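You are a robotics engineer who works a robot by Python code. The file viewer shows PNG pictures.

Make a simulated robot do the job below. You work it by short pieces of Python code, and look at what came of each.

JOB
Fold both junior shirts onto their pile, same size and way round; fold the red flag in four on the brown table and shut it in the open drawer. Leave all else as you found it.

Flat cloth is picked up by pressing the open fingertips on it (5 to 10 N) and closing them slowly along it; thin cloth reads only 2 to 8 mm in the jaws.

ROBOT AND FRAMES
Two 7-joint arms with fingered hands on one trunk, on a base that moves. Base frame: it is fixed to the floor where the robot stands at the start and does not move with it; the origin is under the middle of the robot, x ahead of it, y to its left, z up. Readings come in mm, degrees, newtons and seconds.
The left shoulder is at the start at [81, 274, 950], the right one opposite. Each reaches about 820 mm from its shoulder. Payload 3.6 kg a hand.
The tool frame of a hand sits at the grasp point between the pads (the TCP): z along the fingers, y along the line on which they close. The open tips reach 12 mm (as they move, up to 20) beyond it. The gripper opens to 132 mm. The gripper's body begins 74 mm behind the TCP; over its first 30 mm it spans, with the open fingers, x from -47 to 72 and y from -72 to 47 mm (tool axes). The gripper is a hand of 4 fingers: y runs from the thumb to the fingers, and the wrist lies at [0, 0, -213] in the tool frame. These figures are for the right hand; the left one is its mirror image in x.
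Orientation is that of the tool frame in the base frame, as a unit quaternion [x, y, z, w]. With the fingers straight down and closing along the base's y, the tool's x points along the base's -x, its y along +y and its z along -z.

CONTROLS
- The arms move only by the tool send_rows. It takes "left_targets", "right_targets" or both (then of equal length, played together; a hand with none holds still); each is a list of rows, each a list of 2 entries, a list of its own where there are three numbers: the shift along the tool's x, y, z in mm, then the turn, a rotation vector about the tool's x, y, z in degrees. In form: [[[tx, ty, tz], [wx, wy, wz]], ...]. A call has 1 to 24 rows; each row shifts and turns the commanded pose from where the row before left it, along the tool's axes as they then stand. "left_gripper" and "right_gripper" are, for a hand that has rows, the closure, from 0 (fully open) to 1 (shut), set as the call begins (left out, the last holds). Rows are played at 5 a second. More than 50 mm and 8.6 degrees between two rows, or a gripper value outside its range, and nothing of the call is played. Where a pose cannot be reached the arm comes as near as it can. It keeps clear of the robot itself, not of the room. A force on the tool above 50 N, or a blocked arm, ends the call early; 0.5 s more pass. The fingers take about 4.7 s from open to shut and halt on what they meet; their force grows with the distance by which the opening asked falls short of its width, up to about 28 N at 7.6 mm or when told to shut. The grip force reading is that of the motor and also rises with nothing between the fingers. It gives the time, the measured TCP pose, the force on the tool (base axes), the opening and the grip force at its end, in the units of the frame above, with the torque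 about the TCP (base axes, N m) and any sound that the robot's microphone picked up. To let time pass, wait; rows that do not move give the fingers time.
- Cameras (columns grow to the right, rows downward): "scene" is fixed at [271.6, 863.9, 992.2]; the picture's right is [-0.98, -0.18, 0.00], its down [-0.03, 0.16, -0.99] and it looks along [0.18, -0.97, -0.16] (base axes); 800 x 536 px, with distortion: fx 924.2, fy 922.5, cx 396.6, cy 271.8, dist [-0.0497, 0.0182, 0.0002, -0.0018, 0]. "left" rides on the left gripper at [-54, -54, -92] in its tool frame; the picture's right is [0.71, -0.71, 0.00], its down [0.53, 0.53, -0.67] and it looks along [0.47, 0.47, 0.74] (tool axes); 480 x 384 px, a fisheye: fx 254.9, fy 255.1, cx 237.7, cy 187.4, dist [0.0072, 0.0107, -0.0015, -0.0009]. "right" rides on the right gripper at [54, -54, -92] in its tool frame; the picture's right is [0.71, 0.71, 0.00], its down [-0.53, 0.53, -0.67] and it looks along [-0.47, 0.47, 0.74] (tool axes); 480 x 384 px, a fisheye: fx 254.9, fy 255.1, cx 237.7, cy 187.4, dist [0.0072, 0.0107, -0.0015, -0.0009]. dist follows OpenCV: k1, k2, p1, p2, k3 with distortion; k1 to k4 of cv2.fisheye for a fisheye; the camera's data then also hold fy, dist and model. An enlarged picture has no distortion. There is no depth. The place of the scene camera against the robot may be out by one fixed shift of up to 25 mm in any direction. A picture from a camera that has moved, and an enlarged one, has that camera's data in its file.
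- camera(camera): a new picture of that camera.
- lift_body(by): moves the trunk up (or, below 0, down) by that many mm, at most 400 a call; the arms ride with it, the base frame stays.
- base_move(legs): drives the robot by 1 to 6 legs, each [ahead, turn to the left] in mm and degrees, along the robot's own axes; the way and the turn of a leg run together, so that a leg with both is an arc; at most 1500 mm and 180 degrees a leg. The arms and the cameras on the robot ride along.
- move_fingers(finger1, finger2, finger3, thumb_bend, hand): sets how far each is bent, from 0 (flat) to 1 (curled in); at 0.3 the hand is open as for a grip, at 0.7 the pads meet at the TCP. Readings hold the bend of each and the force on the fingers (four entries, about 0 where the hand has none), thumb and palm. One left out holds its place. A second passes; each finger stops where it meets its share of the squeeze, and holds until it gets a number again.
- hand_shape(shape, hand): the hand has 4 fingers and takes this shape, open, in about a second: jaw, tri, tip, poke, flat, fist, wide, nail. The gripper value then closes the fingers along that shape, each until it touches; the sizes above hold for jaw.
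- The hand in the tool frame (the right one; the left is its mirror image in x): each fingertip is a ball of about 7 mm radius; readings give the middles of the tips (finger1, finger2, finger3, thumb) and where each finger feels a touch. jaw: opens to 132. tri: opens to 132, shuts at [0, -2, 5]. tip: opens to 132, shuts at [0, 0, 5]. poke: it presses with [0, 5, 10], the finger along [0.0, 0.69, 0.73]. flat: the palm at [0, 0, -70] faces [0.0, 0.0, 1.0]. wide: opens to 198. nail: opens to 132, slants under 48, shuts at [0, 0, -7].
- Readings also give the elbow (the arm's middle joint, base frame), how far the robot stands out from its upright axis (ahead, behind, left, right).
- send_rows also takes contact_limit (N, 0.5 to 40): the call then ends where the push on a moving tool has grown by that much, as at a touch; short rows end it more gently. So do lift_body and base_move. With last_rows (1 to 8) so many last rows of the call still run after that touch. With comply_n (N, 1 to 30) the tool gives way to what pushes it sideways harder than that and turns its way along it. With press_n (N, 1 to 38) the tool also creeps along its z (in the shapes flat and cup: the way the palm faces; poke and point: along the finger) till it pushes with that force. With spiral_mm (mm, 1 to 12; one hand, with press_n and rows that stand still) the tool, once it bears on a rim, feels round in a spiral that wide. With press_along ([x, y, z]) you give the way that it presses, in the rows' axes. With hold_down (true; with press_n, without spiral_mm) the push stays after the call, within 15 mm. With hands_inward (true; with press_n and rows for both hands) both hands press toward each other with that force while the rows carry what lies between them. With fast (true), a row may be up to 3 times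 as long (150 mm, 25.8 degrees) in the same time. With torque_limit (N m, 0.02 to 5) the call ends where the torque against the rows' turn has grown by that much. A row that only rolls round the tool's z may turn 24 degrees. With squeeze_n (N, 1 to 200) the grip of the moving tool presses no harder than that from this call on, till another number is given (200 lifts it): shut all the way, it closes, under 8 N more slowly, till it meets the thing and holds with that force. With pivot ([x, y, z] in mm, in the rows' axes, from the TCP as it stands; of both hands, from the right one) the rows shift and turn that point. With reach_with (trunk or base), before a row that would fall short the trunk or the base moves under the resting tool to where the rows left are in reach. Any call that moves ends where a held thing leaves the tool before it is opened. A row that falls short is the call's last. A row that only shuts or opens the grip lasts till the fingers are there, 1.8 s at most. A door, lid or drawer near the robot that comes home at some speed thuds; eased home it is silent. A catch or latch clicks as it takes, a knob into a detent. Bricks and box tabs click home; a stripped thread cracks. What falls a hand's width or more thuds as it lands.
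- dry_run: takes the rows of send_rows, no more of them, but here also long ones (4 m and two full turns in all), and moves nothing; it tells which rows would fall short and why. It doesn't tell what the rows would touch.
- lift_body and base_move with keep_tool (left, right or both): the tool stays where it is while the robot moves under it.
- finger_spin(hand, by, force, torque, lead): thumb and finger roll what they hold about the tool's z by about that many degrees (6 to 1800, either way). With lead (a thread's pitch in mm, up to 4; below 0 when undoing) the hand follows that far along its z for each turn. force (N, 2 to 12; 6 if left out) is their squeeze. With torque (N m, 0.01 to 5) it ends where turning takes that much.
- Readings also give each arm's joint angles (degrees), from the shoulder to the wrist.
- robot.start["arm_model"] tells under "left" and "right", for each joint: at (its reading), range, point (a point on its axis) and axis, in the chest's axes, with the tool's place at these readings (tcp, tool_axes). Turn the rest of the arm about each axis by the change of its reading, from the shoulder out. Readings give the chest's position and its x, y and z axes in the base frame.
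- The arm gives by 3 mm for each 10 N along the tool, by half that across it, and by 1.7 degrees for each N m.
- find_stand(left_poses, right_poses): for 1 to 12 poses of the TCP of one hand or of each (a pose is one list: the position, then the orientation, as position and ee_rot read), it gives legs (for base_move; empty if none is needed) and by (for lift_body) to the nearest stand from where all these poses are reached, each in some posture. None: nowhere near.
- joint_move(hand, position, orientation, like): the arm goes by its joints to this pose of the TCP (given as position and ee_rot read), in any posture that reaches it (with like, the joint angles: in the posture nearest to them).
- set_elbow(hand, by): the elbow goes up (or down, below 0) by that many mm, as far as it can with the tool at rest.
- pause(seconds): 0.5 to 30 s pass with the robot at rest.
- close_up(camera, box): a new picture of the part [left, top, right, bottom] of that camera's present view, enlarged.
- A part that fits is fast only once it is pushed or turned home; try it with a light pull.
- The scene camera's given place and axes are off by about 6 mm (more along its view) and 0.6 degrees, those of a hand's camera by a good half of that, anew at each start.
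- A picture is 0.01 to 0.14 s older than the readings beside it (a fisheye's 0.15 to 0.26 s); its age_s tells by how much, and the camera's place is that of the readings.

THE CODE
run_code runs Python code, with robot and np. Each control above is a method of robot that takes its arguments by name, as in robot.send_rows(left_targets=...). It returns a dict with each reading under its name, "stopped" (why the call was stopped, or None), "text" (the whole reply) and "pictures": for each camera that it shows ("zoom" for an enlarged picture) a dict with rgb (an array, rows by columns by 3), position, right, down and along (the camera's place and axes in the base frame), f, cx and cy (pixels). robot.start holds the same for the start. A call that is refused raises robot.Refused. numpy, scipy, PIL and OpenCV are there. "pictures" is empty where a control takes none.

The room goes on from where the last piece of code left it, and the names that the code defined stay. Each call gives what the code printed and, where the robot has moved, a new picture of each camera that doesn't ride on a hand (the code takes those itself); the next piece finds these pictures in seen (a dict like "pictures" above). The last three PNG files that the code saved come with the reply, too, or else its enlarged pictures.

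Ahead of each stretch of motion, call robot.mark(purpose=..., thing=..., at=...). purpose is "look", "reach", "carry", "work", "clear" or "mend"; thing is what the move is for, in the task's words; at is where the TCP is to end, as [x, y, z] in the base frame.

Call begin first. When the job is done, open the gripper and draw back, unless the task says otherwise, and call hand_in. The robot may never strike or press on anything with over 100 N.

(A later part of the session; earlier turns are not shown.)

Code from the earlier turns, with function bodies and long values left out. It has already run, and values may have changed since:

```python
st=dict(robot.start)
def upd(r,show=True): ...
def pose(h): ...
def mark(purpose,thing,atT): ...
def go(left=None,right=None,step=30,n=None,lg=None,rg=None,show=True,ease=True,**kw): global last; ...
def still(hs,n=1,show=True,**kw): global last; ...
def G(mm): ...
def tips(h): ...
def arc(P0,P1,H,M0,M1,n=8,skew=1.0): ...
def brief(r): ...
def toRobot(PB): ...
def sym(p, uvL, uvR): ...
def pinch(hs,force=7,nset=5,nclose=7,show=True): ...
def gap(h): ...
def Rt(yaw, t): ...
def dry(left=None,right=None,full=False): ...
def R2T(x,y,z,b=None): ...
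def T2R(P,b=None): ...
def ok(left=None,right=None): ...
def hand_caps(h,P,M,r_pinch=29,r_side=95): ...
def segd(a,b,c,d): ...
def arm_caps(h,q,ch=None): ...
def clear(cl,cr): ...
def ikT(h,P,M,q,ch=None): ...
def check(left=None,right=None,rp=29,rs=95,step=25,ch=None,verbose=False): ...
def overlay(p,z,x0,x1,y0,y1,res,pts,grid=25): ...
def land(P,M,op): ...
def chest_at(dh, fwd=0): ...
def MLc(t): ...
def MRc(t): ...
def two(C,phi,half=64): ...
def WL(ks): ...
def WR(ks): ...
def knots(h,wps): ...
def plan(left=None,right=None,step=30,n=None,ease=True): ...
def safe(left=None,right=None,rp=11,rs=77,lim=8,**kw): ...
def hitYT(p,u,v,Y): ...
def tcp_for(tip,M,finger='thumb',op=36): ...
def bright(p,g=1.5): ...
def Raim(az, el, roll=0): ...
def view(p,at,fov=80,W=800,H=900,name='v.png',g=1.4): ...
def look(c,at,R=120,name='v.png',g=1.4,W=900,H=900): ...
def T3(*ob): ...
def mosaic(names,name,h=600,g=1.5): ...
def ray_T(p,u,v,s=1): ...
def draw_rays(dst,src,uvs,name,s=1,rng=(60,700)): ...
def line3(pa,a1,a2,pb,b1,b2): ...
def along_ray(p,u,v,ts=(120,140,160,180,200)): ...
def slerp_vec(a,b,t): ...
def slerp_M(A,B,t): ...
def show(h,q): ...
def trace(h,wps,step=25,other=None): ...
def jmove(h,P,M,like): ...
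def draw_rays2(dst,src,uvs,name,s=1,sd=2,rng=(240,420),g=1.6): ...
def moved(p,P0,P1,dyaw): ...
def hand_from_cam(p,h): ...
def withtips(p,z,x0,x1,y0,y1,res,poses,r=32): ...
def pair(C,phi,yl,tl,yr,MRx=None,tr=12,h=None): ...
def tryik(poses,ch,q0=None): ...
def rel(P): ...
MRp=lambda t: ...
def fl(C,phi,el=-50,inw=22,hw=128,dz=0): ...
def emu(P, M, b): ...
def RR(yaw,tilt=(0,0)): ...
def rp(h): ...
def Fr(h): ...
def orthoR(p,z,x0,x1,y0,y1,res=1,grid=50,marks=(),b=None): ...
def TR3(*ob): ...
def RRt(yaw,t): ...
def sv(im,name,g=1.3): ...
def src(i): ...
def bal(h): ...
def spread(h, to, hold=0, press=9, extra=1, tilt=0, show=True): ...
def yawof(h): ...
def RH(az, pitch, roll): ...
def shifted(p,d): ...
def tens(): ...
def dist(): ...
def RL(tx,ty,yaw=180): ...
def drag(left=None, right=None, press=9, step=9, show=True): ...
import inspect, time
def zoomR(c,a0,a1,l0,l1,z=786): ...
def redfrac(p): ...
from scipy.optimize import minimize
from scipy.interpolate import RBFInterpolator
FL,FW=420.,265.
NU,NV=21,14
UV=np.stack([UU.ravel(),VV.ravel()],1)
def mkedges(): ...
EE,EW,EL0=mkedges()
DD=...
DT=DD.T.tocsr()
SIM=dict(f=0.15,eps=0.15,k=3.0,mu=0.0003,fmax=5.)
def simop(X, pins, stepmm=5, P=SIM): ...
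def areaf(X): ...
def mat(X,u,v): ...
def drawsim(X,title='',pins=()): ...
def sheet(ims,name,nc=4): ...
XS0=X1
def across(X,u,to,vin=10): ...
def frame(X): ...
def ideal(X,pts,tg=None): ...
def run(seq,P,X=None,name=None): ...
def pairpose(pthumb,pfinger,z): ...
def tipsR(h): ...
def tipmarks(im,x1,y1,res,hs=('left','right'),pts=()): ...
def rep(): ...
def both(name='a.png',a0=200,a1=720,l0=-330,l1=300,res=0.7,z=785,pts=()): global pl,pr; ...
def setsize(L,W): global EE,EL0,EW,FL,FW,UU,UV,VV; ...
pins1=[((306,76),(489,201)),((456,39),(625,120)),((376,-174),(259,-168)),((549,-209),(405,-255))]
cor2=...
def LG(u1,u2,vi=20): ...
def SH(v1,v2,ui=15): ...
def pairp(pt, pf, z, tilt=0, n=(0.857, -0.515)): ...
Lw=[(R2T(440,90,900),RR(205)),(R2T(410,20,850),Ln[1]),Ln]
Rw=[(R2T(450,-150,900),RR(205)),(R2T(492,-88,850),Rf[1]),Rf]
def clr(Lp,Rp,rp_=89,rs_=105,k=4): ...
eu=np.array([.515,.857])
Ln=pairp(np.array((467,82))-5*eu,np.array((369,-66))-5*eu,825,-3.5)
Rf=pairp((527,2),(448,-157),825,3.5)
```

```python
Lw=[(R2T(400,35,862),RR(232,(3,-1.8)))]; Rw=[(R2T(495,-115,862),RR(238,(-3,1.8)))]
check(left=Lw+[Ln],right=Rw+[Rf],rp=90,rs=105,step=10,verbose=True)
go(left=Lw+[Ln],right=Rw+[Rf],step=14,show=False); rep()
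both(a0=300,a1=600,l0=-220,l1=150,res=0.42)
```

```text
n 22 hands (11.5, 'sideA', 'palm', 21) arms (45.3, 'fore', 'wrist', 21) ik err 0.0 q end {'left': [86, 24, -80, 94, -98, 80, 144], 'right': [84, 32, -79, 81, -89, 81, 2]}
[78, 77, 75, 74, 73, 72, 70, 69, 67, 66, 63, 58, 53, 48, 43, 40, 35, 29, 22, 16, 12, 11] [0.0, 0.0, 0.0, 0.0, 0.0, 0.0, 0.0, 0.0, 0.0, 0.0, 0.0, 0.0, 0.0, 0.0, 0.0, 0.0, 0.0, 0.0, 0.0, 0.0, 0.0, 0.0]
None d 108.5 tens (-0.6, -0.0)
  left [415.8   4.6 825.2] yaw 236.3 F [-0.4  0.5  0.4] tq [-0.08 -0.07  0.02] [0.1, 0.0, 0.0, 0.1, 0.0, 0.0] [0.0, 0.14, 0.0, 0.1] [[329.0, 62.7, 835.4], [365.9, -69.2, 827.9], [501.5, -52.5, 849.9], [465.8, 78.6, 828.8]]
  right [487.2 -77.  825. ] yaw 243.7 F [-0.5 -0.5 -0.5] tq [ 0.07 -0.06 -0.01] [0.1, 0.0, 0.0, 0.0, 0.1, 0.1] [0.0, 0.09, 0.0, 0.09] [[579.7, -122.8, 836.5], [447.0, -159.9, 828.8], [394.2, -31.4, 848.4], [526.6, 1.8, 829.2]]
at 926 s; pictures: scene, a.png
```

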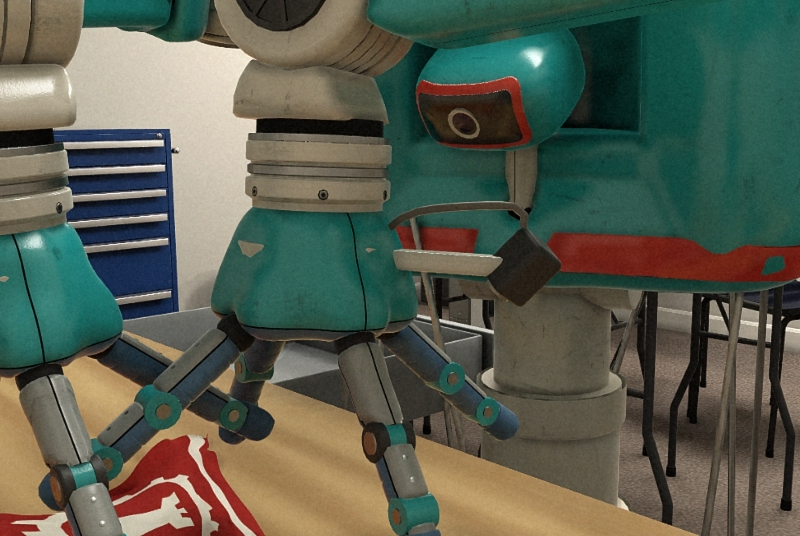

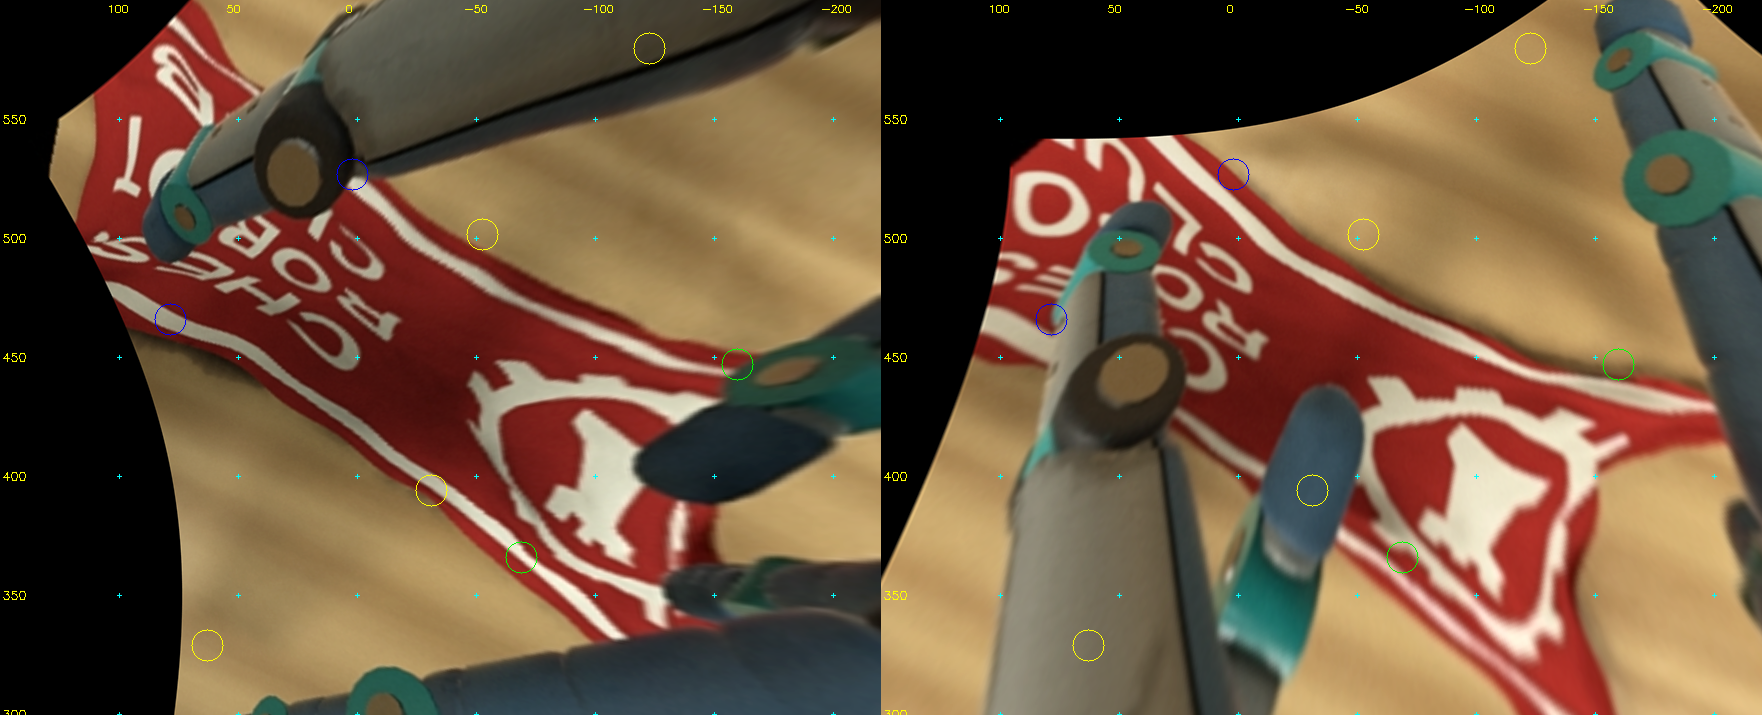

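```python
Ln=pairp((463,80),(364,-68),793,-3.5); Rf=pairp((522,2),(440,-157),794,3.5); print(clr(Ln,Rf,90,105))
Ln1=(Ln[0]+[0,0,12],Ln[1]); Rf1=(Rf[0]+[0,0,12],Rf[1])
go(left=[Ln1,Ln],right=[Rf1,Rf],step=10,show=False)
still(('left','right'),6,press_n=9,show=False); rep()
both(a0=300,a1=600,l0=-220,l1=150,res=0.42)
```

```text
[(('f2', 'sideB'), 8.0), (('palm', 'palm'), 11.5), (('sideA', 'palm'), 12.5), (('sideA', 'thumb'), 12.6)]
None d 104.0 tens (-0.4, -0.5)
  left [414.4   4.4 782.3] yaw 236.3 F [-0.3  0.4  7.4] tq [-0.14  0.02  0.03] [0.0, 0.1, 0.0, 0.0, 0.0, 0.1] [0.0, 0.11, 0.0, 0.1] [[327.6, 62.4, 792.0], [363.4, -70.5, 788.0], [500.1, -52.5, 807.5], [464.3, 79.5, 788.0]]
  right [480.6 -75.9 784. ] yaw 242.7 F [-0.2 -0.7  7.5] tq [-0.   -0.04 -0.01] [0.0, 0.0, 0.0, 0.0, 0.1, 0.0] [0.0, 0.07, 0.0, 0.09] [[574.0, -124.2, 794.2], [438.2, -158.4, 790.6], [388.5, -28.8, 808.3], [522.4, 4.0, 790.4]]
at 929 s; pictures: scene, a.png
```

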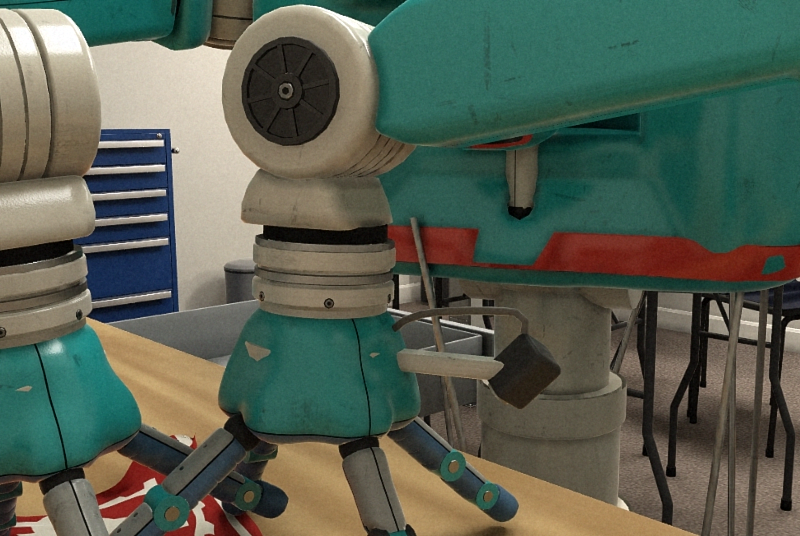

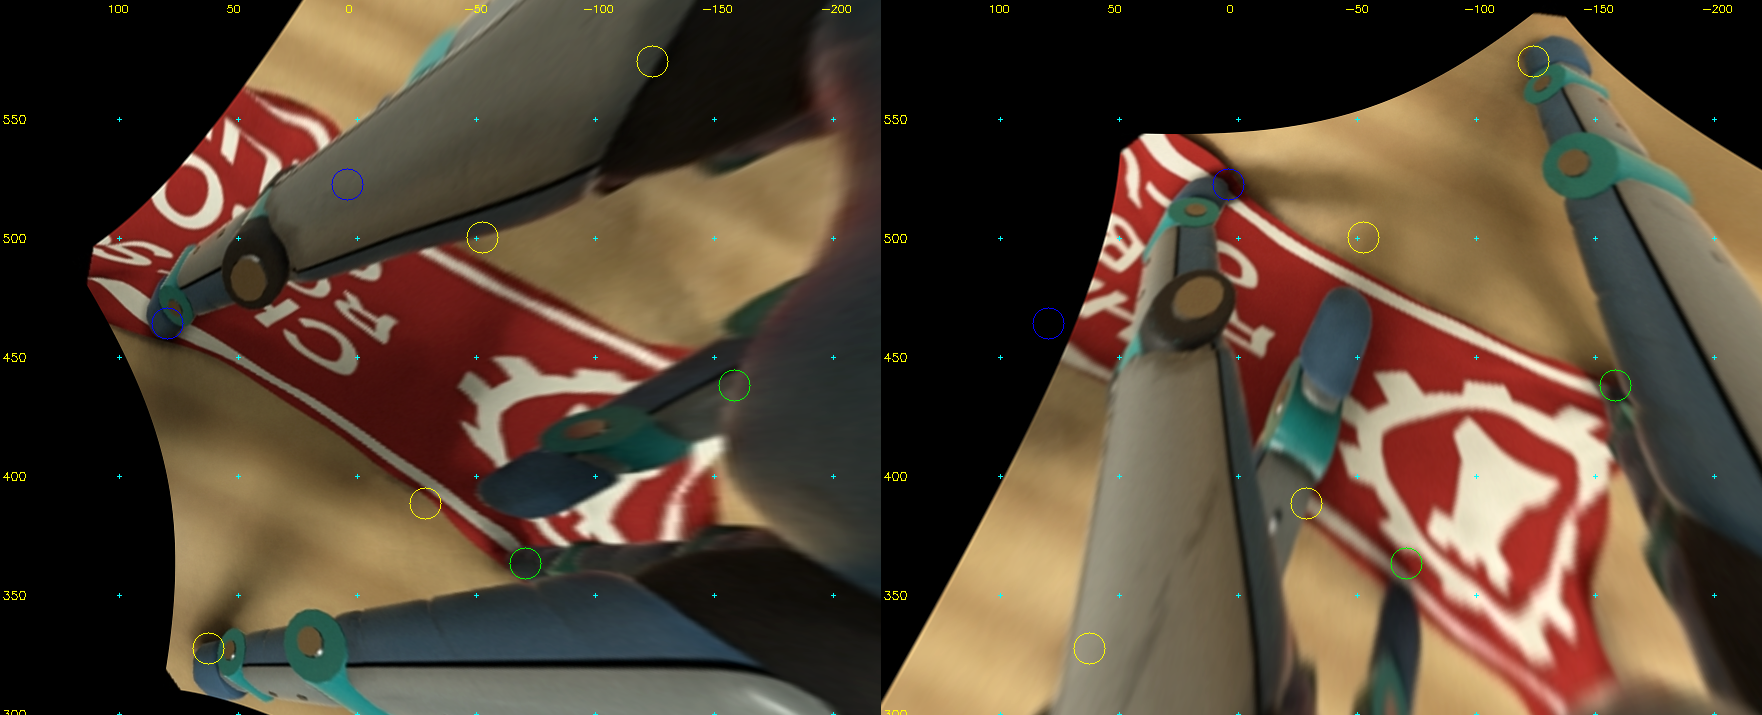

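```python
mark('mend','red flag',R2T(335,51,785))
last=drag(left=[(358,37.5,239)],right=[(537,-109,240)],press=9,step=6); rep(); both(a0=230,a1=680,l0=-280,l1=230,res=0.58)
```

```text
n 3 hands (13.8, 'sideA', 'sideB', 0) arms (75.6, 'fore', 'wrist', 0) ik err 0.0 q end {'left': [80, 28, -84, 106, -102, 80, 154], 'right': [81, 29, -81, 68, -93, 77, -5]}
None [359.5  36.  781.5] [ 535.3 -106.8  783.3] d 226.5 [ 3.5 -2.2  8.5] [-5.   2.   9.9] tension (4.2, 5.1) [0.0, 0.1, 0.0, 0.0, 0.1, 0.1] [0.0, 0.1, 0.0, 0.0, 0.3, 0.0]
None d 226.5 tens (4.2, 5.1)
  left [359.5  36.  781.5] yaw 239.3 F [ 3.5 -2.2  8.5] tq [-0.01 -0.04  0.02] [0.0, 0.1, 0.0, 0.0, 0.1, 0.1] [0.0, 0.1, 0.0, 0.12] [[270.4, 88.9, 797.8], [312.9, -43.8, 787.0], [449.3, -17.0, 800.1], [405.6, 113.8, 788.0]]
  right [ 535.3 -106.8  783.3] yaw 240.1 F [-5.   2.   9.9] tq [ 0.11 -0.15  0.05] [0.0, 0.1, 0.0, 0.0, 0.3, 0.0] [0.0, 0.07, 0.0, 0.07] [[625.8, -159.0, 799.5], [487.9, -188.7, 789.8], [444.5, -55.0, 801.6], [579.9, -28.8, 790.0]]
at 932 s; pictures: scene, a.png
```

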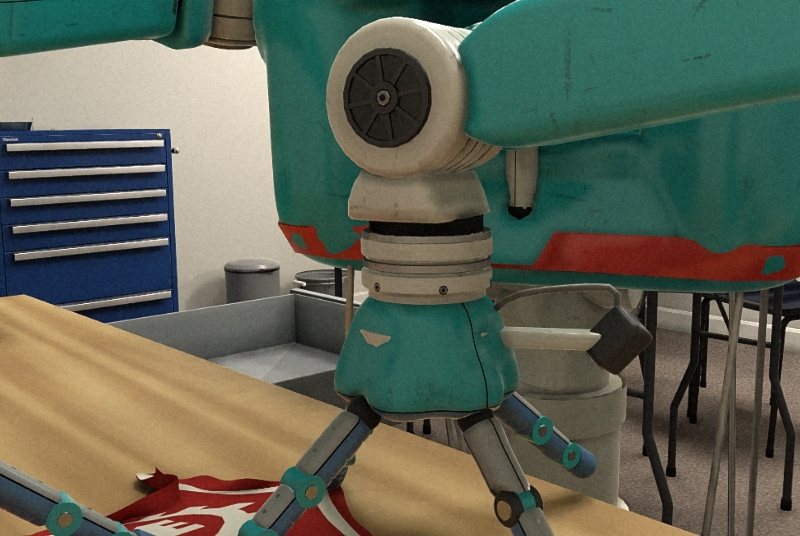

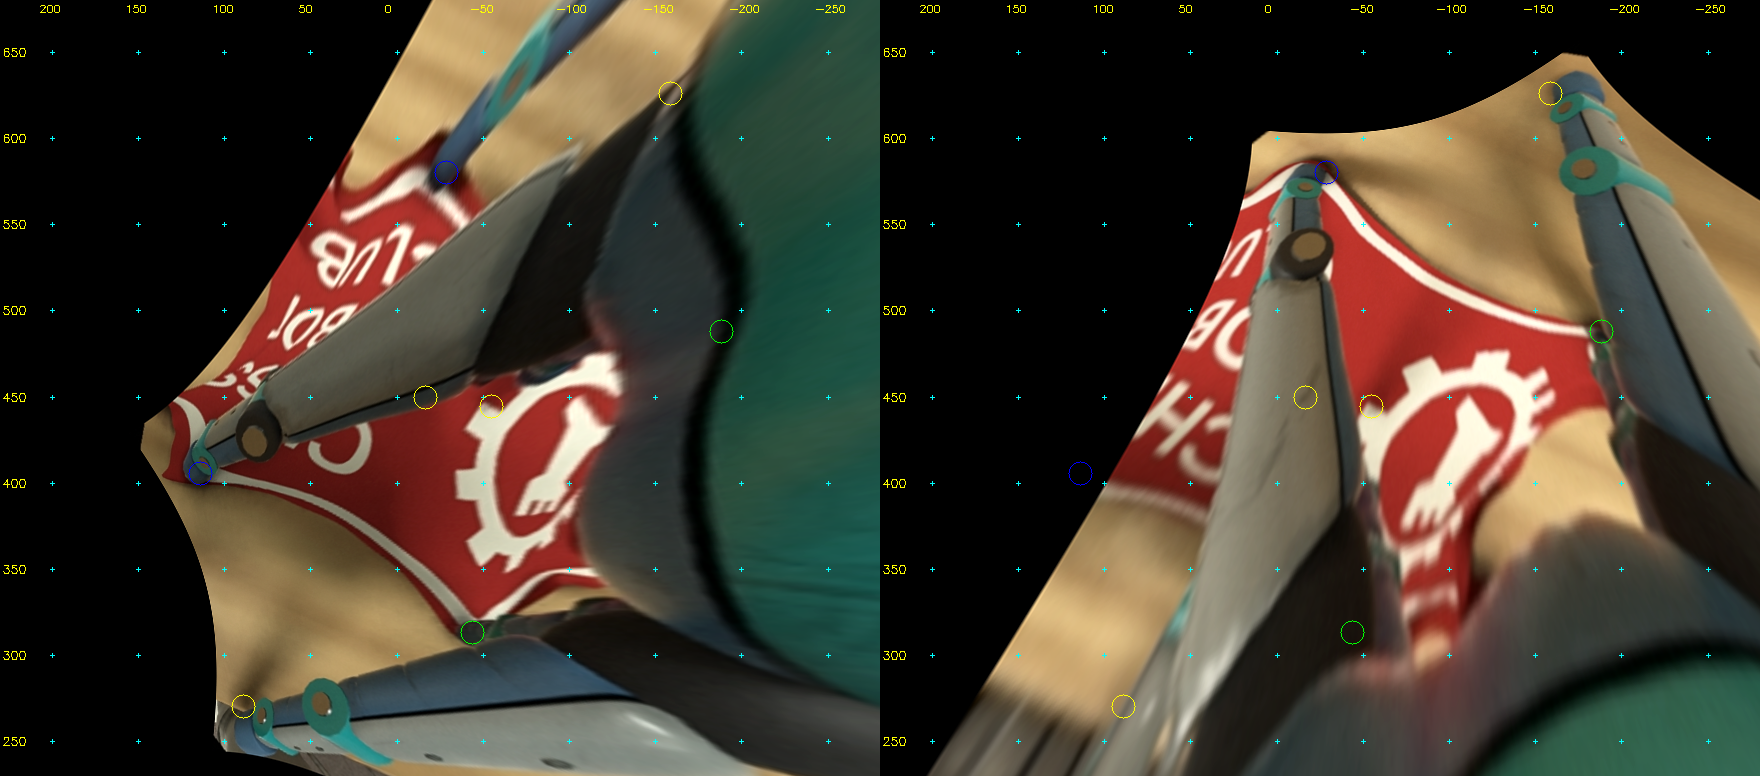

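```python
last=drag(left=[(344,45.5,239)],right=[(551,-117,240)],press=10,step=4); rep(); both(a0=230,a1=680,l0=-280,l1=230,res=0.58)
```

```text
n 1 hands (60.0, 'sideA', 'sideB', 0) arms (173.6, 'wrist', 'fore', 0) ik err 0.0 q end {'left': [79, 29, -84, 110, -104, 80, 156], 'right': [81, 28, -81, 64, -93, 77, -8]}
None [344.5  45.6 781.2] [ 551.5 -118.   784.6] d 263.8 [ 2.9 -1.7  9.7] [-3.5  0.6  8.2] tension (3.5, 3.0) [0.0, 0.1, 0.0, 0.1, 0.1, 0.0] [0.1, 0.5, 0.0, 0.0, 0.6, 0.0]
None d 263.8 tens (3.5, 3.0)
  left [344.5  45.6 781.2] yaw 239.1 F [ 2.9 -1.7  9.7] tq [-0.09  0.01  0.03] [0.0, 0.1, 0.0, 0.1, 0.1, 0.0] [0.0, 0.1, 0.0, 0.12] [[255.5, 98.9, 797.2], [296.7, -34.1, 787.4], [433.9, -7.8, 800.1], [390.9, 123.1, 788.0]]
  right [ 551.5 -118.   784.6] yaw 240.3 F [-3.5  0.6  8.2] tq [ 0.65 -0.43  0.23] [0.1, 0.5, 0.0, 0.0, 0.6, 0.0] [0.0, 0.08, 0.0, 0.09] [[642.0, -169.8, 801.4], [506.6, -198.3, 789.2], [460.3, -66.5, 802.3], [595.1, -41.5, 789.5]]
at 933 s; pictures: scene, a.png
```

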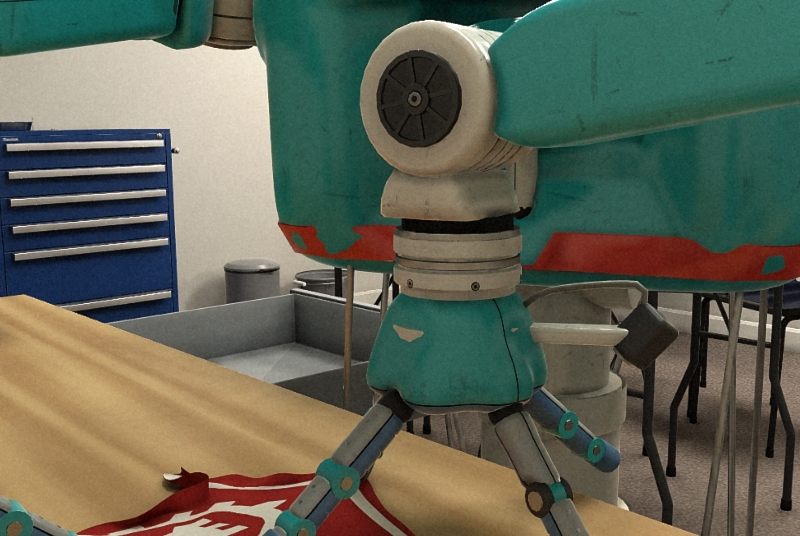

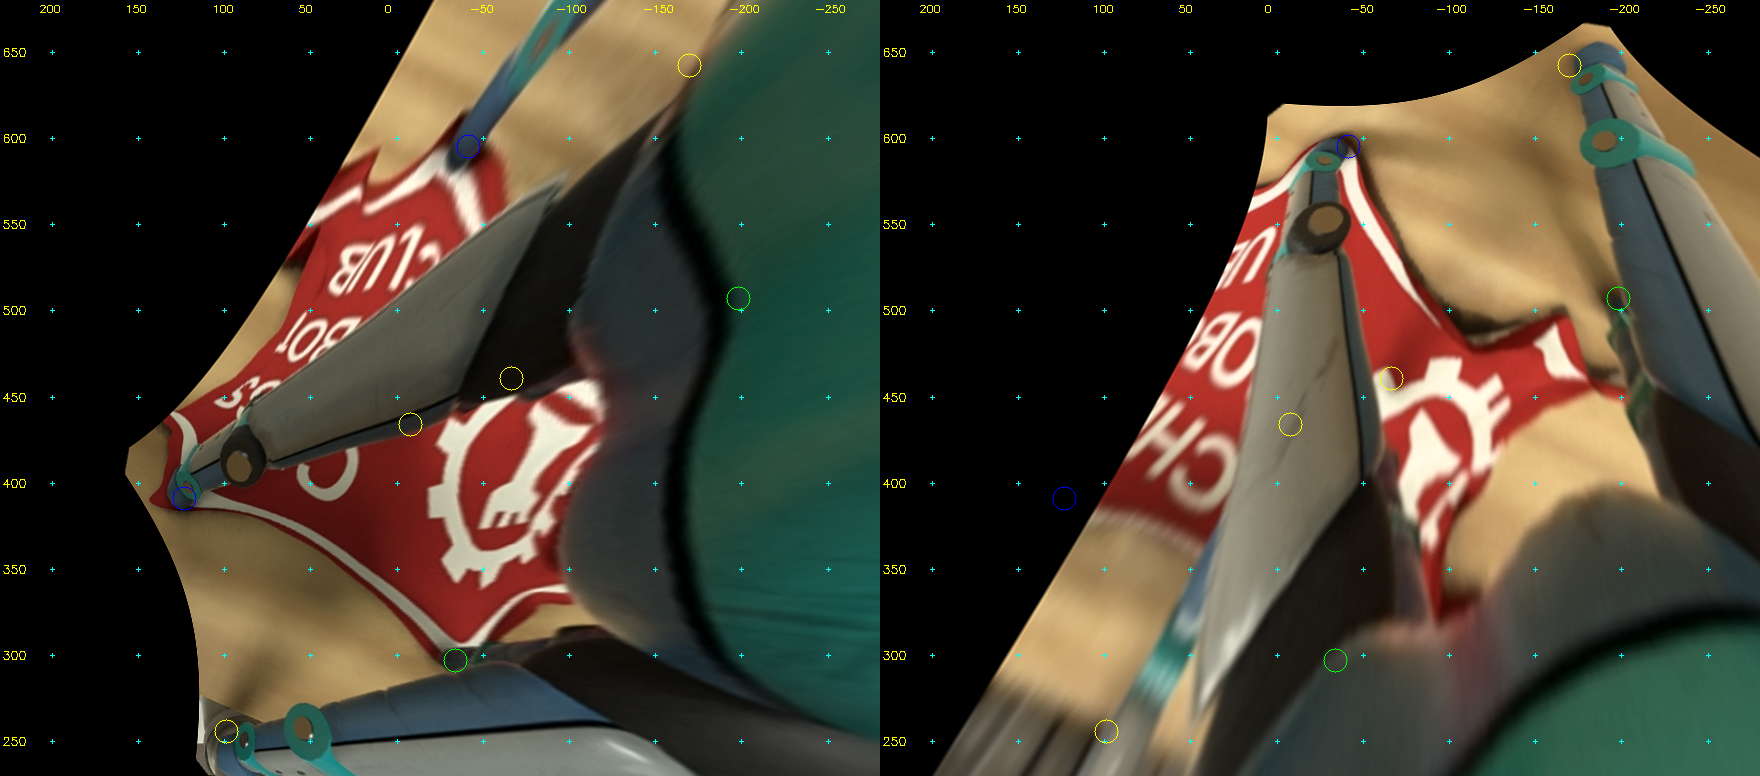

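```python
def lift(dz=22,hs=('left','right'),inward=3):
    W={}; c=(pose('left')[0]+pose('right')[0])/2
    for h in hs:
        P,M=pose(h); u=c-P; u[2]=0; u/=np.linalg.norm(u); W[h]=[(P+[0,0,dz]+u*inward,M)]
    return go(**W,step=12,show=False)
mark('mend','red flag',R2T(490,100,930))
lift(); print(last['stopped'])
safe(left=[(R2T(400,90,900),RR(205)),(R2T(490,130,960),RR(165))],right=[(R2T(490,-150,900),RR(205)),(R2T(400,-170,960),RR(160))],rp=90,rs=105,step=28)
both(a0=200,a1=700,l0=-320,l1=280,res=0.65)
```

```text
stopped in row 2 (left hand): the held thing left the tool; the commanded pose is now the measured one
n 14 hands (29.6, 'sideA', 'sideB', 4) arms (164.7, 'fore', 'fore', 3) ik err 0.0 q end {'left': [92, 43, -70, 89, -84, 94, 50], 'right': [94, 58, -74, 115, -78, 88, 97]}
[12 rows] every row is in reach
t=937.6 stop=None baseT=[-192.8  647.9   23.6] chestz=1093.0
 left: T=[202.9 963.7 960.7] z_ax=[-0. -0. -1.] y_ax=[-0.99 -0.15  0.  ] F=[-0.4  0.1  0.2] open=122.4 ff=0.0 q=[92, 44, -70, 89, -83, 94, 50]
 right: T=[240.9 651.9 959.7] z_ax=[ 0.  0. -1.] y_ax=[-1.   -0.06 -0.  ] F=[-0.2 -0.5 -0.7] open=118.6 ff=0.0 q=[93, 58, -72, 116, -79, 89, 97]
  >> stops so far: 2, the hardest at 73 N
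at 938 s; pictures: scene, a.png
```

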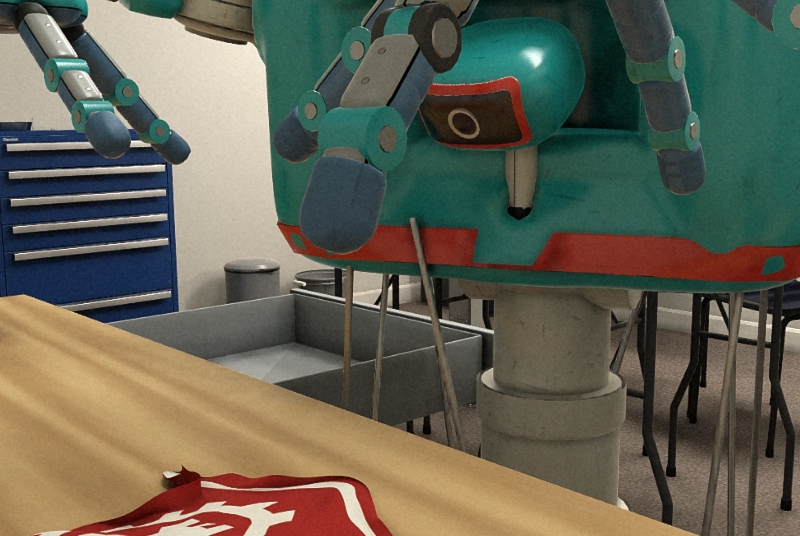

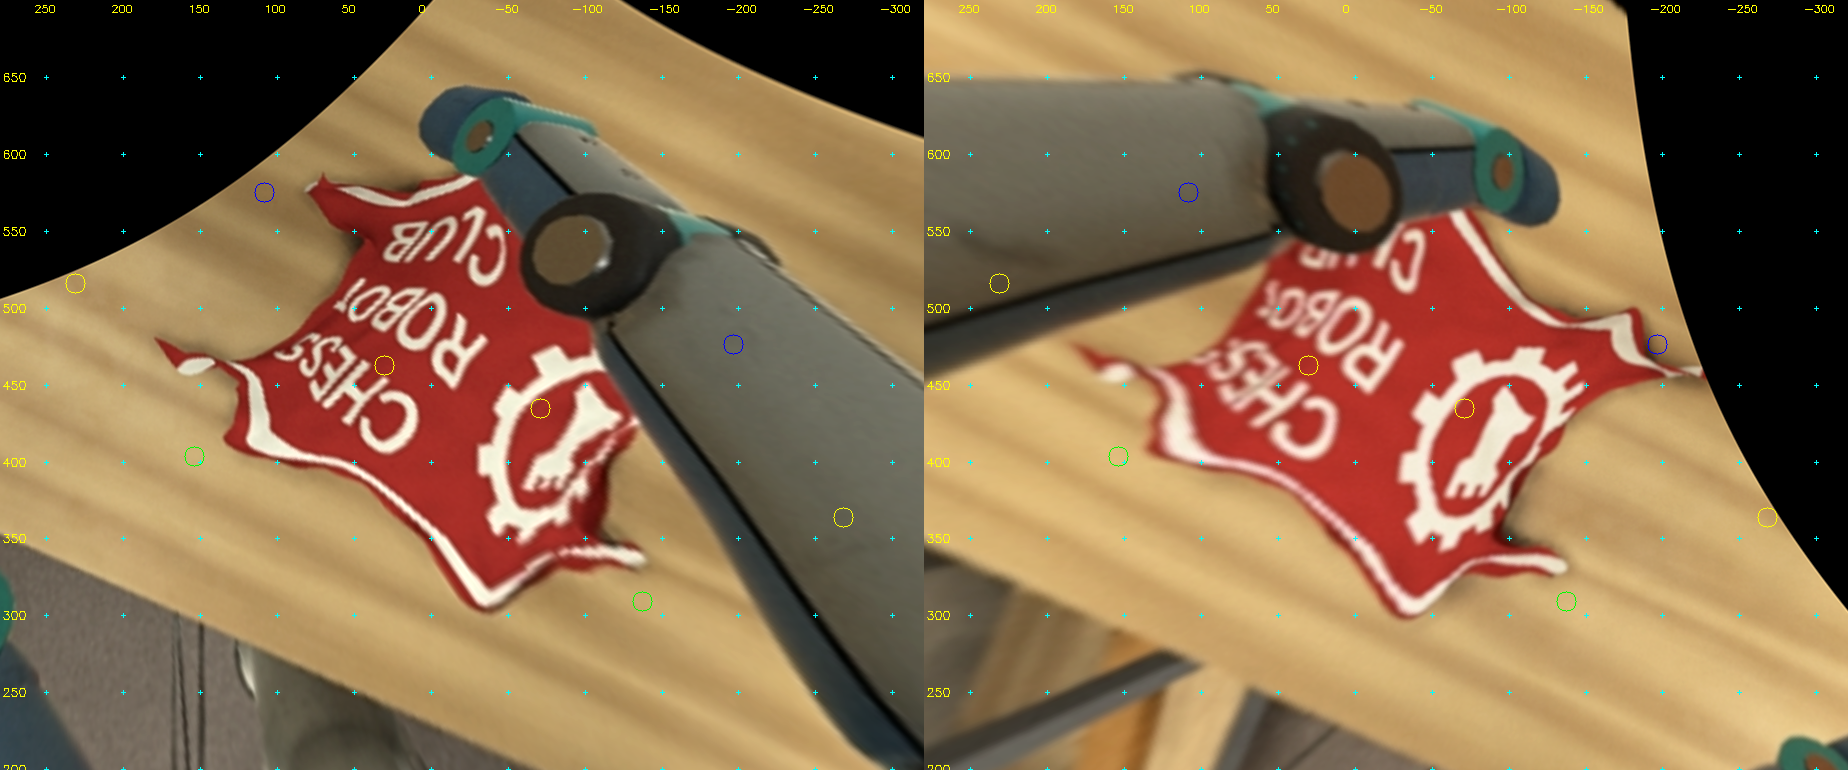

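```python
def relax(X,P):
    X0=X.copy(); lp=np.sqrt(((DD@X0)**2).sum(1)+1); lp=np.minimum(lp,EL0)
    def fun(y):
        Y=y.reshape(-1,2); d=DD@Y; l=np.sqrt((d*d).sum(1)+1); q=np.sqrt((l-lp)**2+P['eps']**2); o=np.maximum(0,l-EL0); m=Y-X0; mm=np.sqrt((m*m).sum(1)+1)
        return (P['f']*EW*q).sum()+.5*P['k']*(o*o).sum()+P['mu']*mm.sum(),(DT@(d*((P['f']*EW*(l-lp)/q+P['k']*o)/l)[:,None])+P['mu']*m/mm[:,None]).ravel()
    return minimize(fun,X0.ravel(),jac=True,method='L-BFGS-B',options=dict(maxiter=300)).x.reshape(-1,2)
pins2=[((463,80),(405.6,113.8)),((364,-70),(313,-44)),((522,3),(580,-29)),((445,-158),(488,-189))]
ims=[]
for L_,W_ in((420,265),(450,300)):
    setsize(L_,W_); XS1=RBFInterpolator(np.array([c[0] for c in cor2],float)*[L_/470,W_/310],np.array([c[1] for c in cor2],float),kernel='thin_plate_spline',smoothing=50)(UV)
    for P in (dict(f=0.09,eps=.3,k=2.,mu=.0003,fmax=60),dict(f=0.09,eps=.3,k=.5,mu=.0003,fmax=60),dict(f=0.3,eps=3,k=2.,mu=.0003,fmax=60),dict(f=0.3,eps=3,k=.5,mu=.0003,fmax=60)):
        X,F,fr=simop(XS1,pins2,P=P); X2=relax(X,P)
        print(F,'waist',np.linalg.norm(mat(X,FL/2,0)-mat(X,FL/2,FW)).round(),'centre line',np.linalg.norm(mat(X,0,FW/2)-mat(X,FL,FW/2)).round(),'area',round(areaf(XS1)*FL*FW),round(areaf(X2)*FL*FW)); ims.append(drawsim(X2,'',pins2))
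sheet(ims,'sim.png')
```

```text
[15.7  8.7 13.3  2.3] waist 216.0 centre line 266.0 area 40086 59843
[5.1 3.  4.6 1.7] waist 204.0 centre line 269.0 area 40086 58337
[16.   8.8 13.5  2.8] waist 215.0 centre line 268.0 area 40086 60010
[5.  2.9 4.4 1.6] waist 206.0 centre line 268.0 area 40086 58933
[2.7 2.2 2.  1.1] waist 194.0 centre line 272.0 area 40007 58327
[1.7 1.4 1.5 1. ] waist 184.0 centre line 274.0 area 40007 56933
[3.  2.1 2.4 1. ] waist 194.0 centre line 268.0 area 40007 58189
[1.8 1.3 1.6 0.9] waist 184.0 centre line 269.0 area 40007 57246
at 938 s; pictures: sim.png
```

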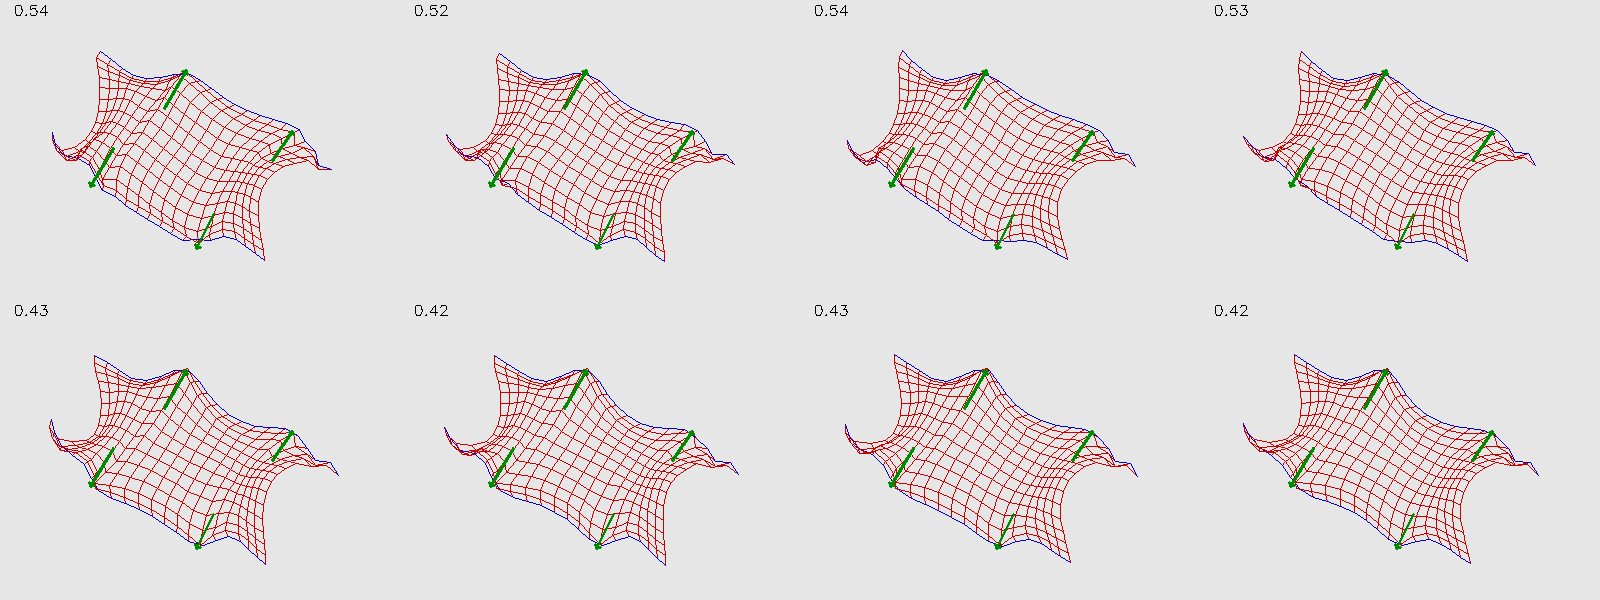

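```python
def setmodel(L,W,wd=.5,sd=1.15):
    global EW,EL0
    setsize(L,W); nd=2*(NU-1)*(NV-1); EW=np.ones(len(EE)); EW[-nd:]=wd; EL0=np.linalg.norm(UV[EE[:,0]]-UV[EE[:,1]],axis=1); EL0[-nd:]*=sd
def solve(X0,Y,free,P,maxiter=200):
    lp=np.sqrt(((DD@X0)**2).sum(1)+1); f=P['f']*EW; b=f*P.get('b',0); c=np.minimum(lp,EL0)
    def fun(y,full=False):
        Y[free]=y.reshape(-1,2); d=DD@Y; l=np.sqrt((d*d).sum(1)+1); dl=l-lp; q=np.sqrt(dl**2+P['eps']**2); o=np.maximum(0,l-EL0)
        m=Y-X0; mm=np.sqrt((m*m).sum(1)+1); s=dl/q
        # tension costs (1+b), compression (1-b)
        w=f+b*np.sign(dl)
        e=(w*(q-P['eps'])).sum()+.5*P['k']*(o*o).sum()+P['mu']*mm.sum()
        g=DT@(d*((w*s+P['k']*o)/l)[:,None])+P['mu']*m/mm[:,None]
        return g if full else (e,g[free].ravel())
    r=minimize(fun,Y[free].ravel(),jac=True,method='L-BFGS-B',options=dict(maxiter=maxiter,maxcor=8)); g=fun(r.x,True); return Y.copy(),g
def simop(X,pins,stepmm=5,P=SIM,rel=True):
    X=X.copy(); idx=[];vec=[]
    for s,e in pins:
        s=np.array(s,float); d=np.linalg.norm(X-s,axis=1); ii=np.where(d<6)[0]
        if len(ii)==0: ii=np.array([d.argmin()]) if d.min()<16 else ii
        idx.append(ii); vec.append(np.array(e,float)-s)
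    n=max(2,int(np.ceil(max(np.linalg.norm(v) for v in vec)/stepmm))); free=np.ones(len(X),bool)
    for ii in idx: free[ii]=False
    dx=np.zeros_like(X)
    for it in range(n):
        X0=X.copy(); Y=X+dx*0.8
        for ii,v in zip(idx,vec): Y[ii]=X0[ii]+v/n
        X,g=solve(X0,Y,free,P); dx=X-X0
        F=np.array([np.linalg.norm(g[ii].sum(0)) for ii in idx])
        if F.max()>P['fmax']: break
    if rel: X,_=solve(X,X.copy(),np.ones(len(X),bool),P)
    return X,F.round(1),(it+1)/n
cor2=[((0,0),(500,213)),((10,35),(487,192)),((0,90),(497,135)),((0,155),(530,115)),((0,230),(585,113)),((0,310),(630,118)),((60,0),(478,150)),((60,310),(592,67)),((410,0),(310,-120)),((410,310),(440,-205)),
((120,0),(459,95)),((235,0),(412,-10)),((350,0),(345,-90)),((470,0),(270,-148)),((470,80),(325,-152)),((470,155),(390,-152)),((470,240),(422,-190)),((470,310),(425,-270)),((175,0),(440,42)),((290,0),(380,-50)),((175,310),(520,-15)),((290,310),(468,-103)),
((350,310),(452,-150)),((235,310),(492,-55)),((120,310),(553,25)),((345,155),(400,-100)),((265,155),(445,-45)),((225,100),(457,10)),((225,155),(470,-5)),((50,155),(532,95)),((70,100),(497,115)),((80,210),(568,68))]
def meas(X): return np.linalg.norm(mat(X,FL/2,0)-mat(X,FL/2,FW)).round(),np.linalg.norm(mat(X,0,FW/2)-mat(X,FL,FW/2)).round(),round(areaf(X)*FL*FW)
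ims=[]; t=time.time()
for wd in (.5,1.5):
  for b in (0,.5,.8,.95):
    setmodel(450,300,wd); XS1=RBFInterpolator(np.array([c[0] for c in cor2],float)*[450/470,300/310],np.array([c[1] for c in cor2],float),kernel='thin_plate_spline',smoothing=50)(UV)
    P=dict(f=0.04,b=b,eps=.3,k=1.,mu=.0003,fmax=60)
    Xa,Fa,_=simop(XS0,pins1,P=P); X,F,fr=simop(XS1,pins2,P=P,rel=False); print(wd,b,'op1',Fa,meas(Xa),'op2',F,meas(XS1),meas(X)); ims.append(drawsim(X,'',pins2))
sheet(ims,'sim.png'); print(time.time()-t)
```

```text
0.5 0 op1 [0.8 2.4 1.2 2.1] (np.float64(120.0), np.float64(294.0), 40723) op2 [0.9 0.9 0.6 0.5] (np.float64(92.0), np.float64(303.0), 39204) (np.float64(192.0), np.float64(273.0), 56898)
0.5 0.5 op1 [1.2 2.9 1.7 2.4] (np.float64(105.0), np.float64(292.0), 36314) op2 [1.2 1.2 0.9 0.7] (np.float64(92.0), np.float64(303.0), 39204) (np.float64(186.0), np.float64(247.0), 50689)
0.5 0.8 op1 [1.5 3.3 2.1 2.6] (np.float64(97.0), np.float64(289.0), 33573) op2 [1.5 1.5 1.2 0.9] (np.float64(92.0), np.float64(303.0), 39204) (np.float64(182.0), np.float64(217.0), 44692)
0.5 0.95 op1 [1.6 3.4 2.3 2.7] (np.float64(94.0), np.float64(288.0), 32171) op2 [1.7 1.7 1.4 1.1] (np.float64(92.0), np.float64(303.0), 39204) (np.float64(181.0), np.float64(184.0), 37818)
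1.5 0 op1 [0.9 3.2 1.9 2.3] (np.float64(122.0), np.float64(293.0), 41137) op2 [1.4 1.4 1.2 0.9] (np.float64(92.0), np.float64(303.0), 39204) (np.float64(193.0), np.float64(247.0), 54475)
1.5 0.5 op1 [1.5 4.1 2.8 2.8] (np.float64(102.0), np.float64(291.0), 35687) op2 [2.  2.  1.8 1.4] (np.float64(92.0), np.float64(303.0), 39204) (np.float64(185.0), np.float64(215.0), 47789)
1.5 0.8 op1 [1.9 4.6 3.3 3.1] (np.float64(94.0), np.float64(288.0), 32568) op2 [2.5 2.5 2.3 1.7] (np.float64(92.0), np.float64(303.0), 39204) (np.float64(180.0), np.float64(191.0), 41888)
1.5 0.95 op1 [2.1 4.9 3.6 3.3] (np.float64(92.0), np.float64(285.0), 30961) op2 [2.9 2.8 2.7 2. ] (np.float64(92.0), np.float64(303.0), 39204) (np.float64(177.0), np.float64(168.0), 35674)
12.044689655303955
at 938 s; pictures: sim.png
```

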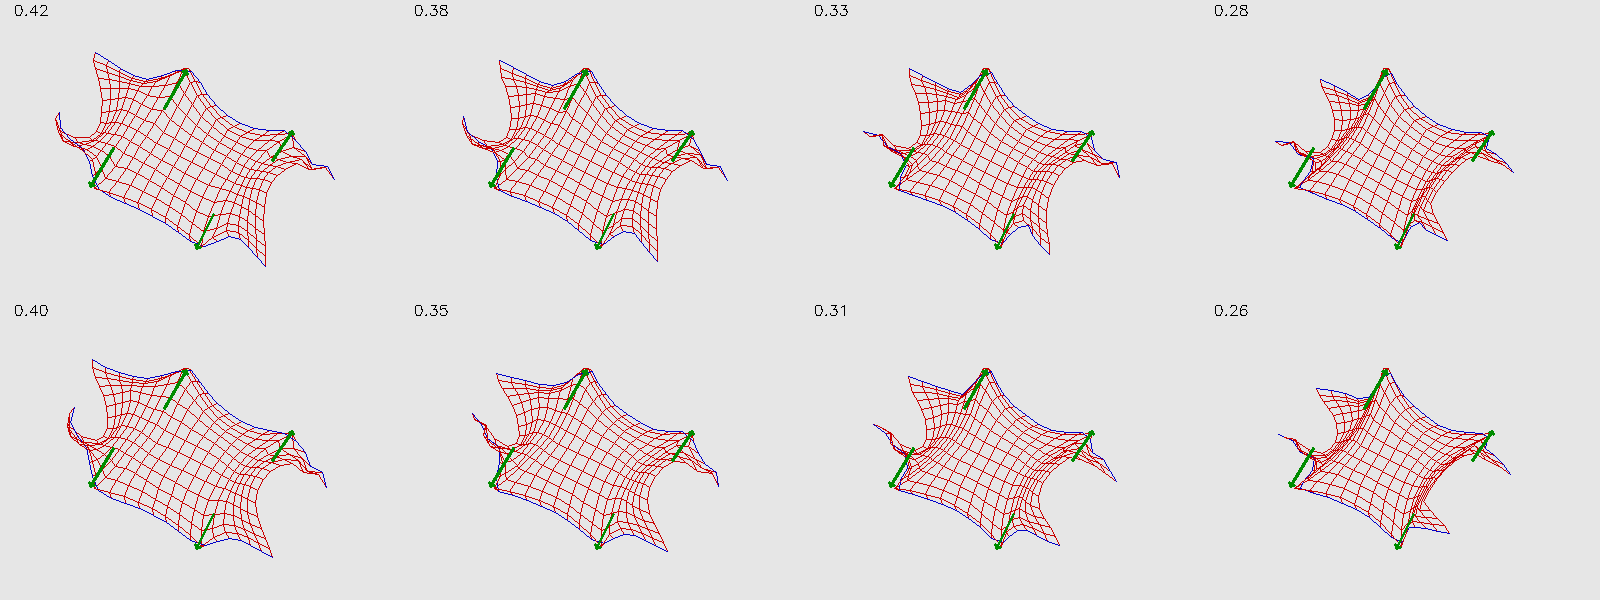

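```python
setmodel(450,300,.5); PA=dict(f=0.04,b=.8,eps=.3,k=1.,mu=.0003,fmax=2.5)
cor3=[((0,0),(478,178)),((10,32),(463,153)),((0,90),(475,105)),((0,150),(508,66)),((0,220),(543,48)),((0,268),(576,78)),((0,300),(586,70)),
((60,0),(448,130)),((125,0),(412,133)),((125,32),(415,110)),((215,0),(378,38)),((300,0),(300,-37)),((300,32),(312,-38)),((380,0),(330,-85)),((450,0),(328,-130)),((450,40),(338,-138)),((450,90),(360,-105)),((450,150),(405,-118)),((450,220),(445,-165)),((450,300),(458,-228)),
((350,300),(497,-182)),((270,300),(503,-112)),((165,300),(597,-42)),((165,268),(585,-36)),((80,300),(575,22)),
((330,150),(408,-85)),((258,150),(430,-38)),((215,95),(425,18)),((215,150),(468,-20)),((215,205),(530,-38)),((50,150),(503,58)),((60,95),(470,88)),((80,205),(543,22)),((330,78),(345,-60)),((330,222),(468,-115))]
def fit(cor): return RBFInterpolator(np.array([c[0] for c in cor],float),np.array([c[1] for c in cor],float),kernel='thin_plate_spline',smoothing=50)(UV)
XS2=fit(cor3); print(meas(XS2))
def op(X,kind,a,b,P,inset=15,span=None,over=12):
    # kind 'S': pins at v=a,b on the short edges; 'L': pins at u=a,b on the long edges
    c,eu,ev=frame(X); pins=[]
    for side in (-1,1):
        if kind=='S': pts=[(FL/2+side*(FL/2-inset),v) for v in(a,b)]; nrm=eu*side; tan=ev; mid=c+nrm*(FL/2-inset+over)+ev*((a+b)/2-FW/2)
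        else: pts=[(u,FW/2+side*(FW/2-inset)) for u in(a,b)]; nrm=ev*side; tan=eu; mid=c+nrm*(FW/2-inset+over)+eu*((a+b)/2-FL/2)
        p=[mat(X,*q) for q in pts]; s0=np.linalg.norm(p[1]-p[0]); s1=min(max(s0,146),b-a+5) if span is None else span
        s1=max(s1,s0)
        pins+=[(p[0],mid-tan*s1/2),(p[1],mid+tan*s1/2)]
        if s0>195: return None
    X2,F,fr=simop(X,pins,P=P,stepmm=6); return X2,F,fr,pins
ims=[drawsim(XS2,'now')]
for kind,a,b in (('S',110,190),('S',90,210),('S',75,225),('S',55,245),('S',32,268),('L',130,320),('L',20,200)):
    X,F,fr,p=op(XS2,kind,a,b,PA); print(kind,a,b,F,round(fr,2),meas(X)); ims.append(drawsim(X,kind+str(a),p))
sheet(ims,'sim.png')
```

```text
(np.float64(208.0), np.float64(212.0), 53066)
S 110 190 [2.7 2.7 1.8 1.7] 0.82 (np.float64(103.0), np.float64(404.0), 39929)
S 90 210 [3.1 3.  3.5 3.5] 0.9 (np.float64(106.0), np.float64(409.0), 45493)
S 75 225 [3.  2.7 2.9 2.8] 0.9 (np.float64(123.0), np.float64(369.0), 49080)
S 55 245 [2.7 2.7 2.7 2.7] 0.89 (np.float64(127.0), np.float64(322.0), 45880)
S 32 268 [2.8 3.  2.8 3.1] 0.93 (np.float64(137.0), np.float64(290.0), 44763)
Traceback (most recent call last):
  File "code375", line 21, in <module>
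    X,F,fr,p=op(XS2,kind,a,b,PA); print(kind,a,b,F,round(fr,2),meas(X)); ims.append(drawsim(X,kind+str(a),p))
    ^^^^^^^^
TypeError: cannot unpack non-iterable NoneType object
at 938 s; pictures: none, as the robot has not moved
```

```python
def I1(X):
    n=(NU-1)*NV+NU*(NV-1); l=np.linalg.norm(DD@X,axis=1)[:n]; return round(float((np.minimum(l/EL0[:n],1)**2).mean()),3)
def op(X,kind,a,b,P,inset=15,over=40,smax=190):
    c,eu,ev=frame(X); pins=[]
    for side in (-1,1):
        if kind=='S': pts=[(FL/2+side*(FL/2-inset),v) for v in(a,b)]; nrm=eu*side; tan=ev; mid=c+nrm*(FL/2-inset+over)+ev*((a+b)/2-FW/2)
        else: pts=[(u,FW/2+side*(FW/2-inset)) for u in(a,b)]; nrm=ev*side; tan=eu; mid=c+nrm*(FW/2-inset+over)+eu*((a+b)/2-FL/2)
        p=[mat(X,*q) for q in pts]; s0=np.linalg.norm(p[1]-p[0]); s1=max(s0,min(smax,b-a+5))
        if s0>205: return None
        # spread first, then draw apart
        m0=(p[0]+p[1])/2; pins+=[(p[0],m0-tan*s1/2,mid-tan*s1/2),(p[1],m0+tan*s1/2,mid+tan*s1/2)]
    X1,F,fr=simop(X,[(p[0],p[1]) for p in pins],P=dict(P,fmax=99),stepmm=7,rel=False)
    X2,F,fr=simop(X1,[(p[1],p[2]) for p in pins],P=P,stepmm=6); return X2,F,fr,[(p[0],p[2]) for p in pins]
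ims=[]; t=time.time()
for fm in (2.5,6):
    X=XS2; P=dict(PA,fmax=fm); print('fmax',fm,I1(X))
    for kind,a,b in (('S',60,240),('L',135,315),('S',60,240),('L',20,200),('L',250,430),('S',60,240),('L',135,315),('S',60,240)):
        o=op(X,kind,a,b,P)
        if o is None: print('skip'); ims.append(drawsim(X)); continue
        X,F,fr,p=o; print(kind,a,b,F,round(fr,2),[float(v) for v in meas(X)],I1(X)); ims.append(drawsim(X,kind+str(a),p))
sheet(ims,'sim.png'); print(time.time()-t)
```

```text
fmax 2.5 0.521
S 60 240 [2.6 2.3 1.2 1.1] 0.52 [146.0, 349.0, 54518.0] 0.574
L 135 315 [2.3 2.8 1.6 2.7] 0.5 [225.0, 261.0, 58712.0] 0.595
S 60 240 [3.5 3.  3.7 2.7] 0.67 [149.0, 403.0, 65424.0] 0.67
L 20 200 [2.1 2.9 1.9 2.7] 0.44 [202.0, 351.0, 70668.0] 0.671
L 250 430 [2.4 2.7 2.6 2.9] 0.38 [227.0, 328.0, 75928.0] 0.691
S 60 240 [1.9 2.6 1.8 2.2] 0.6 [144.0, 402.0, 68998.0] 0.689
L 135 315 [3.7 3.8 3.7 3.7] 0.56 [244.0, 329.0, 74624.0] 0.684
S 60 240 [3.2 2.6 2.2 3.3] 0.71 [157.0, 368.0, 63223.0] 0.685
fmax 6 0.521
S 60 240 [6.4 3.1 5.8 2. ] 0.71 [146.0, 387.0, 59947.0] 0.646
L 135 315 [3.1 7.2 3.1 7.7] 0.5 [227.0, 298.0, 62689.0] 0.654
S 60 240 [6.  7.4 5.5 7.3] 0.81 [168.0, 395.0, 70139.0] 0.714
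L 20 200 [7.4 6.  6.4 5. ] 0.33 [201.0, 367.0, 73905.0] 0.712
L 250 430 [6.1 6.8 6.5 7.2] 0.6 [233.0, 366.0, 83063.0] 0.741
S 60 240 [3.1 7.2 2.6 6.8] 0.71 [165.0, 399.0, 71223.0] 0.723
L 135 315 [4.1 6.2 3.5 6.3] 0.5 [240.0, 344.0, 74369.0] 0.715
S 60 240 [6.3 6.4 5.8 5.4] 0.62 [178.0, 390.0, 69456.0] 0.692
5.220435857772827
at 938 s; pictures: sim.png
```

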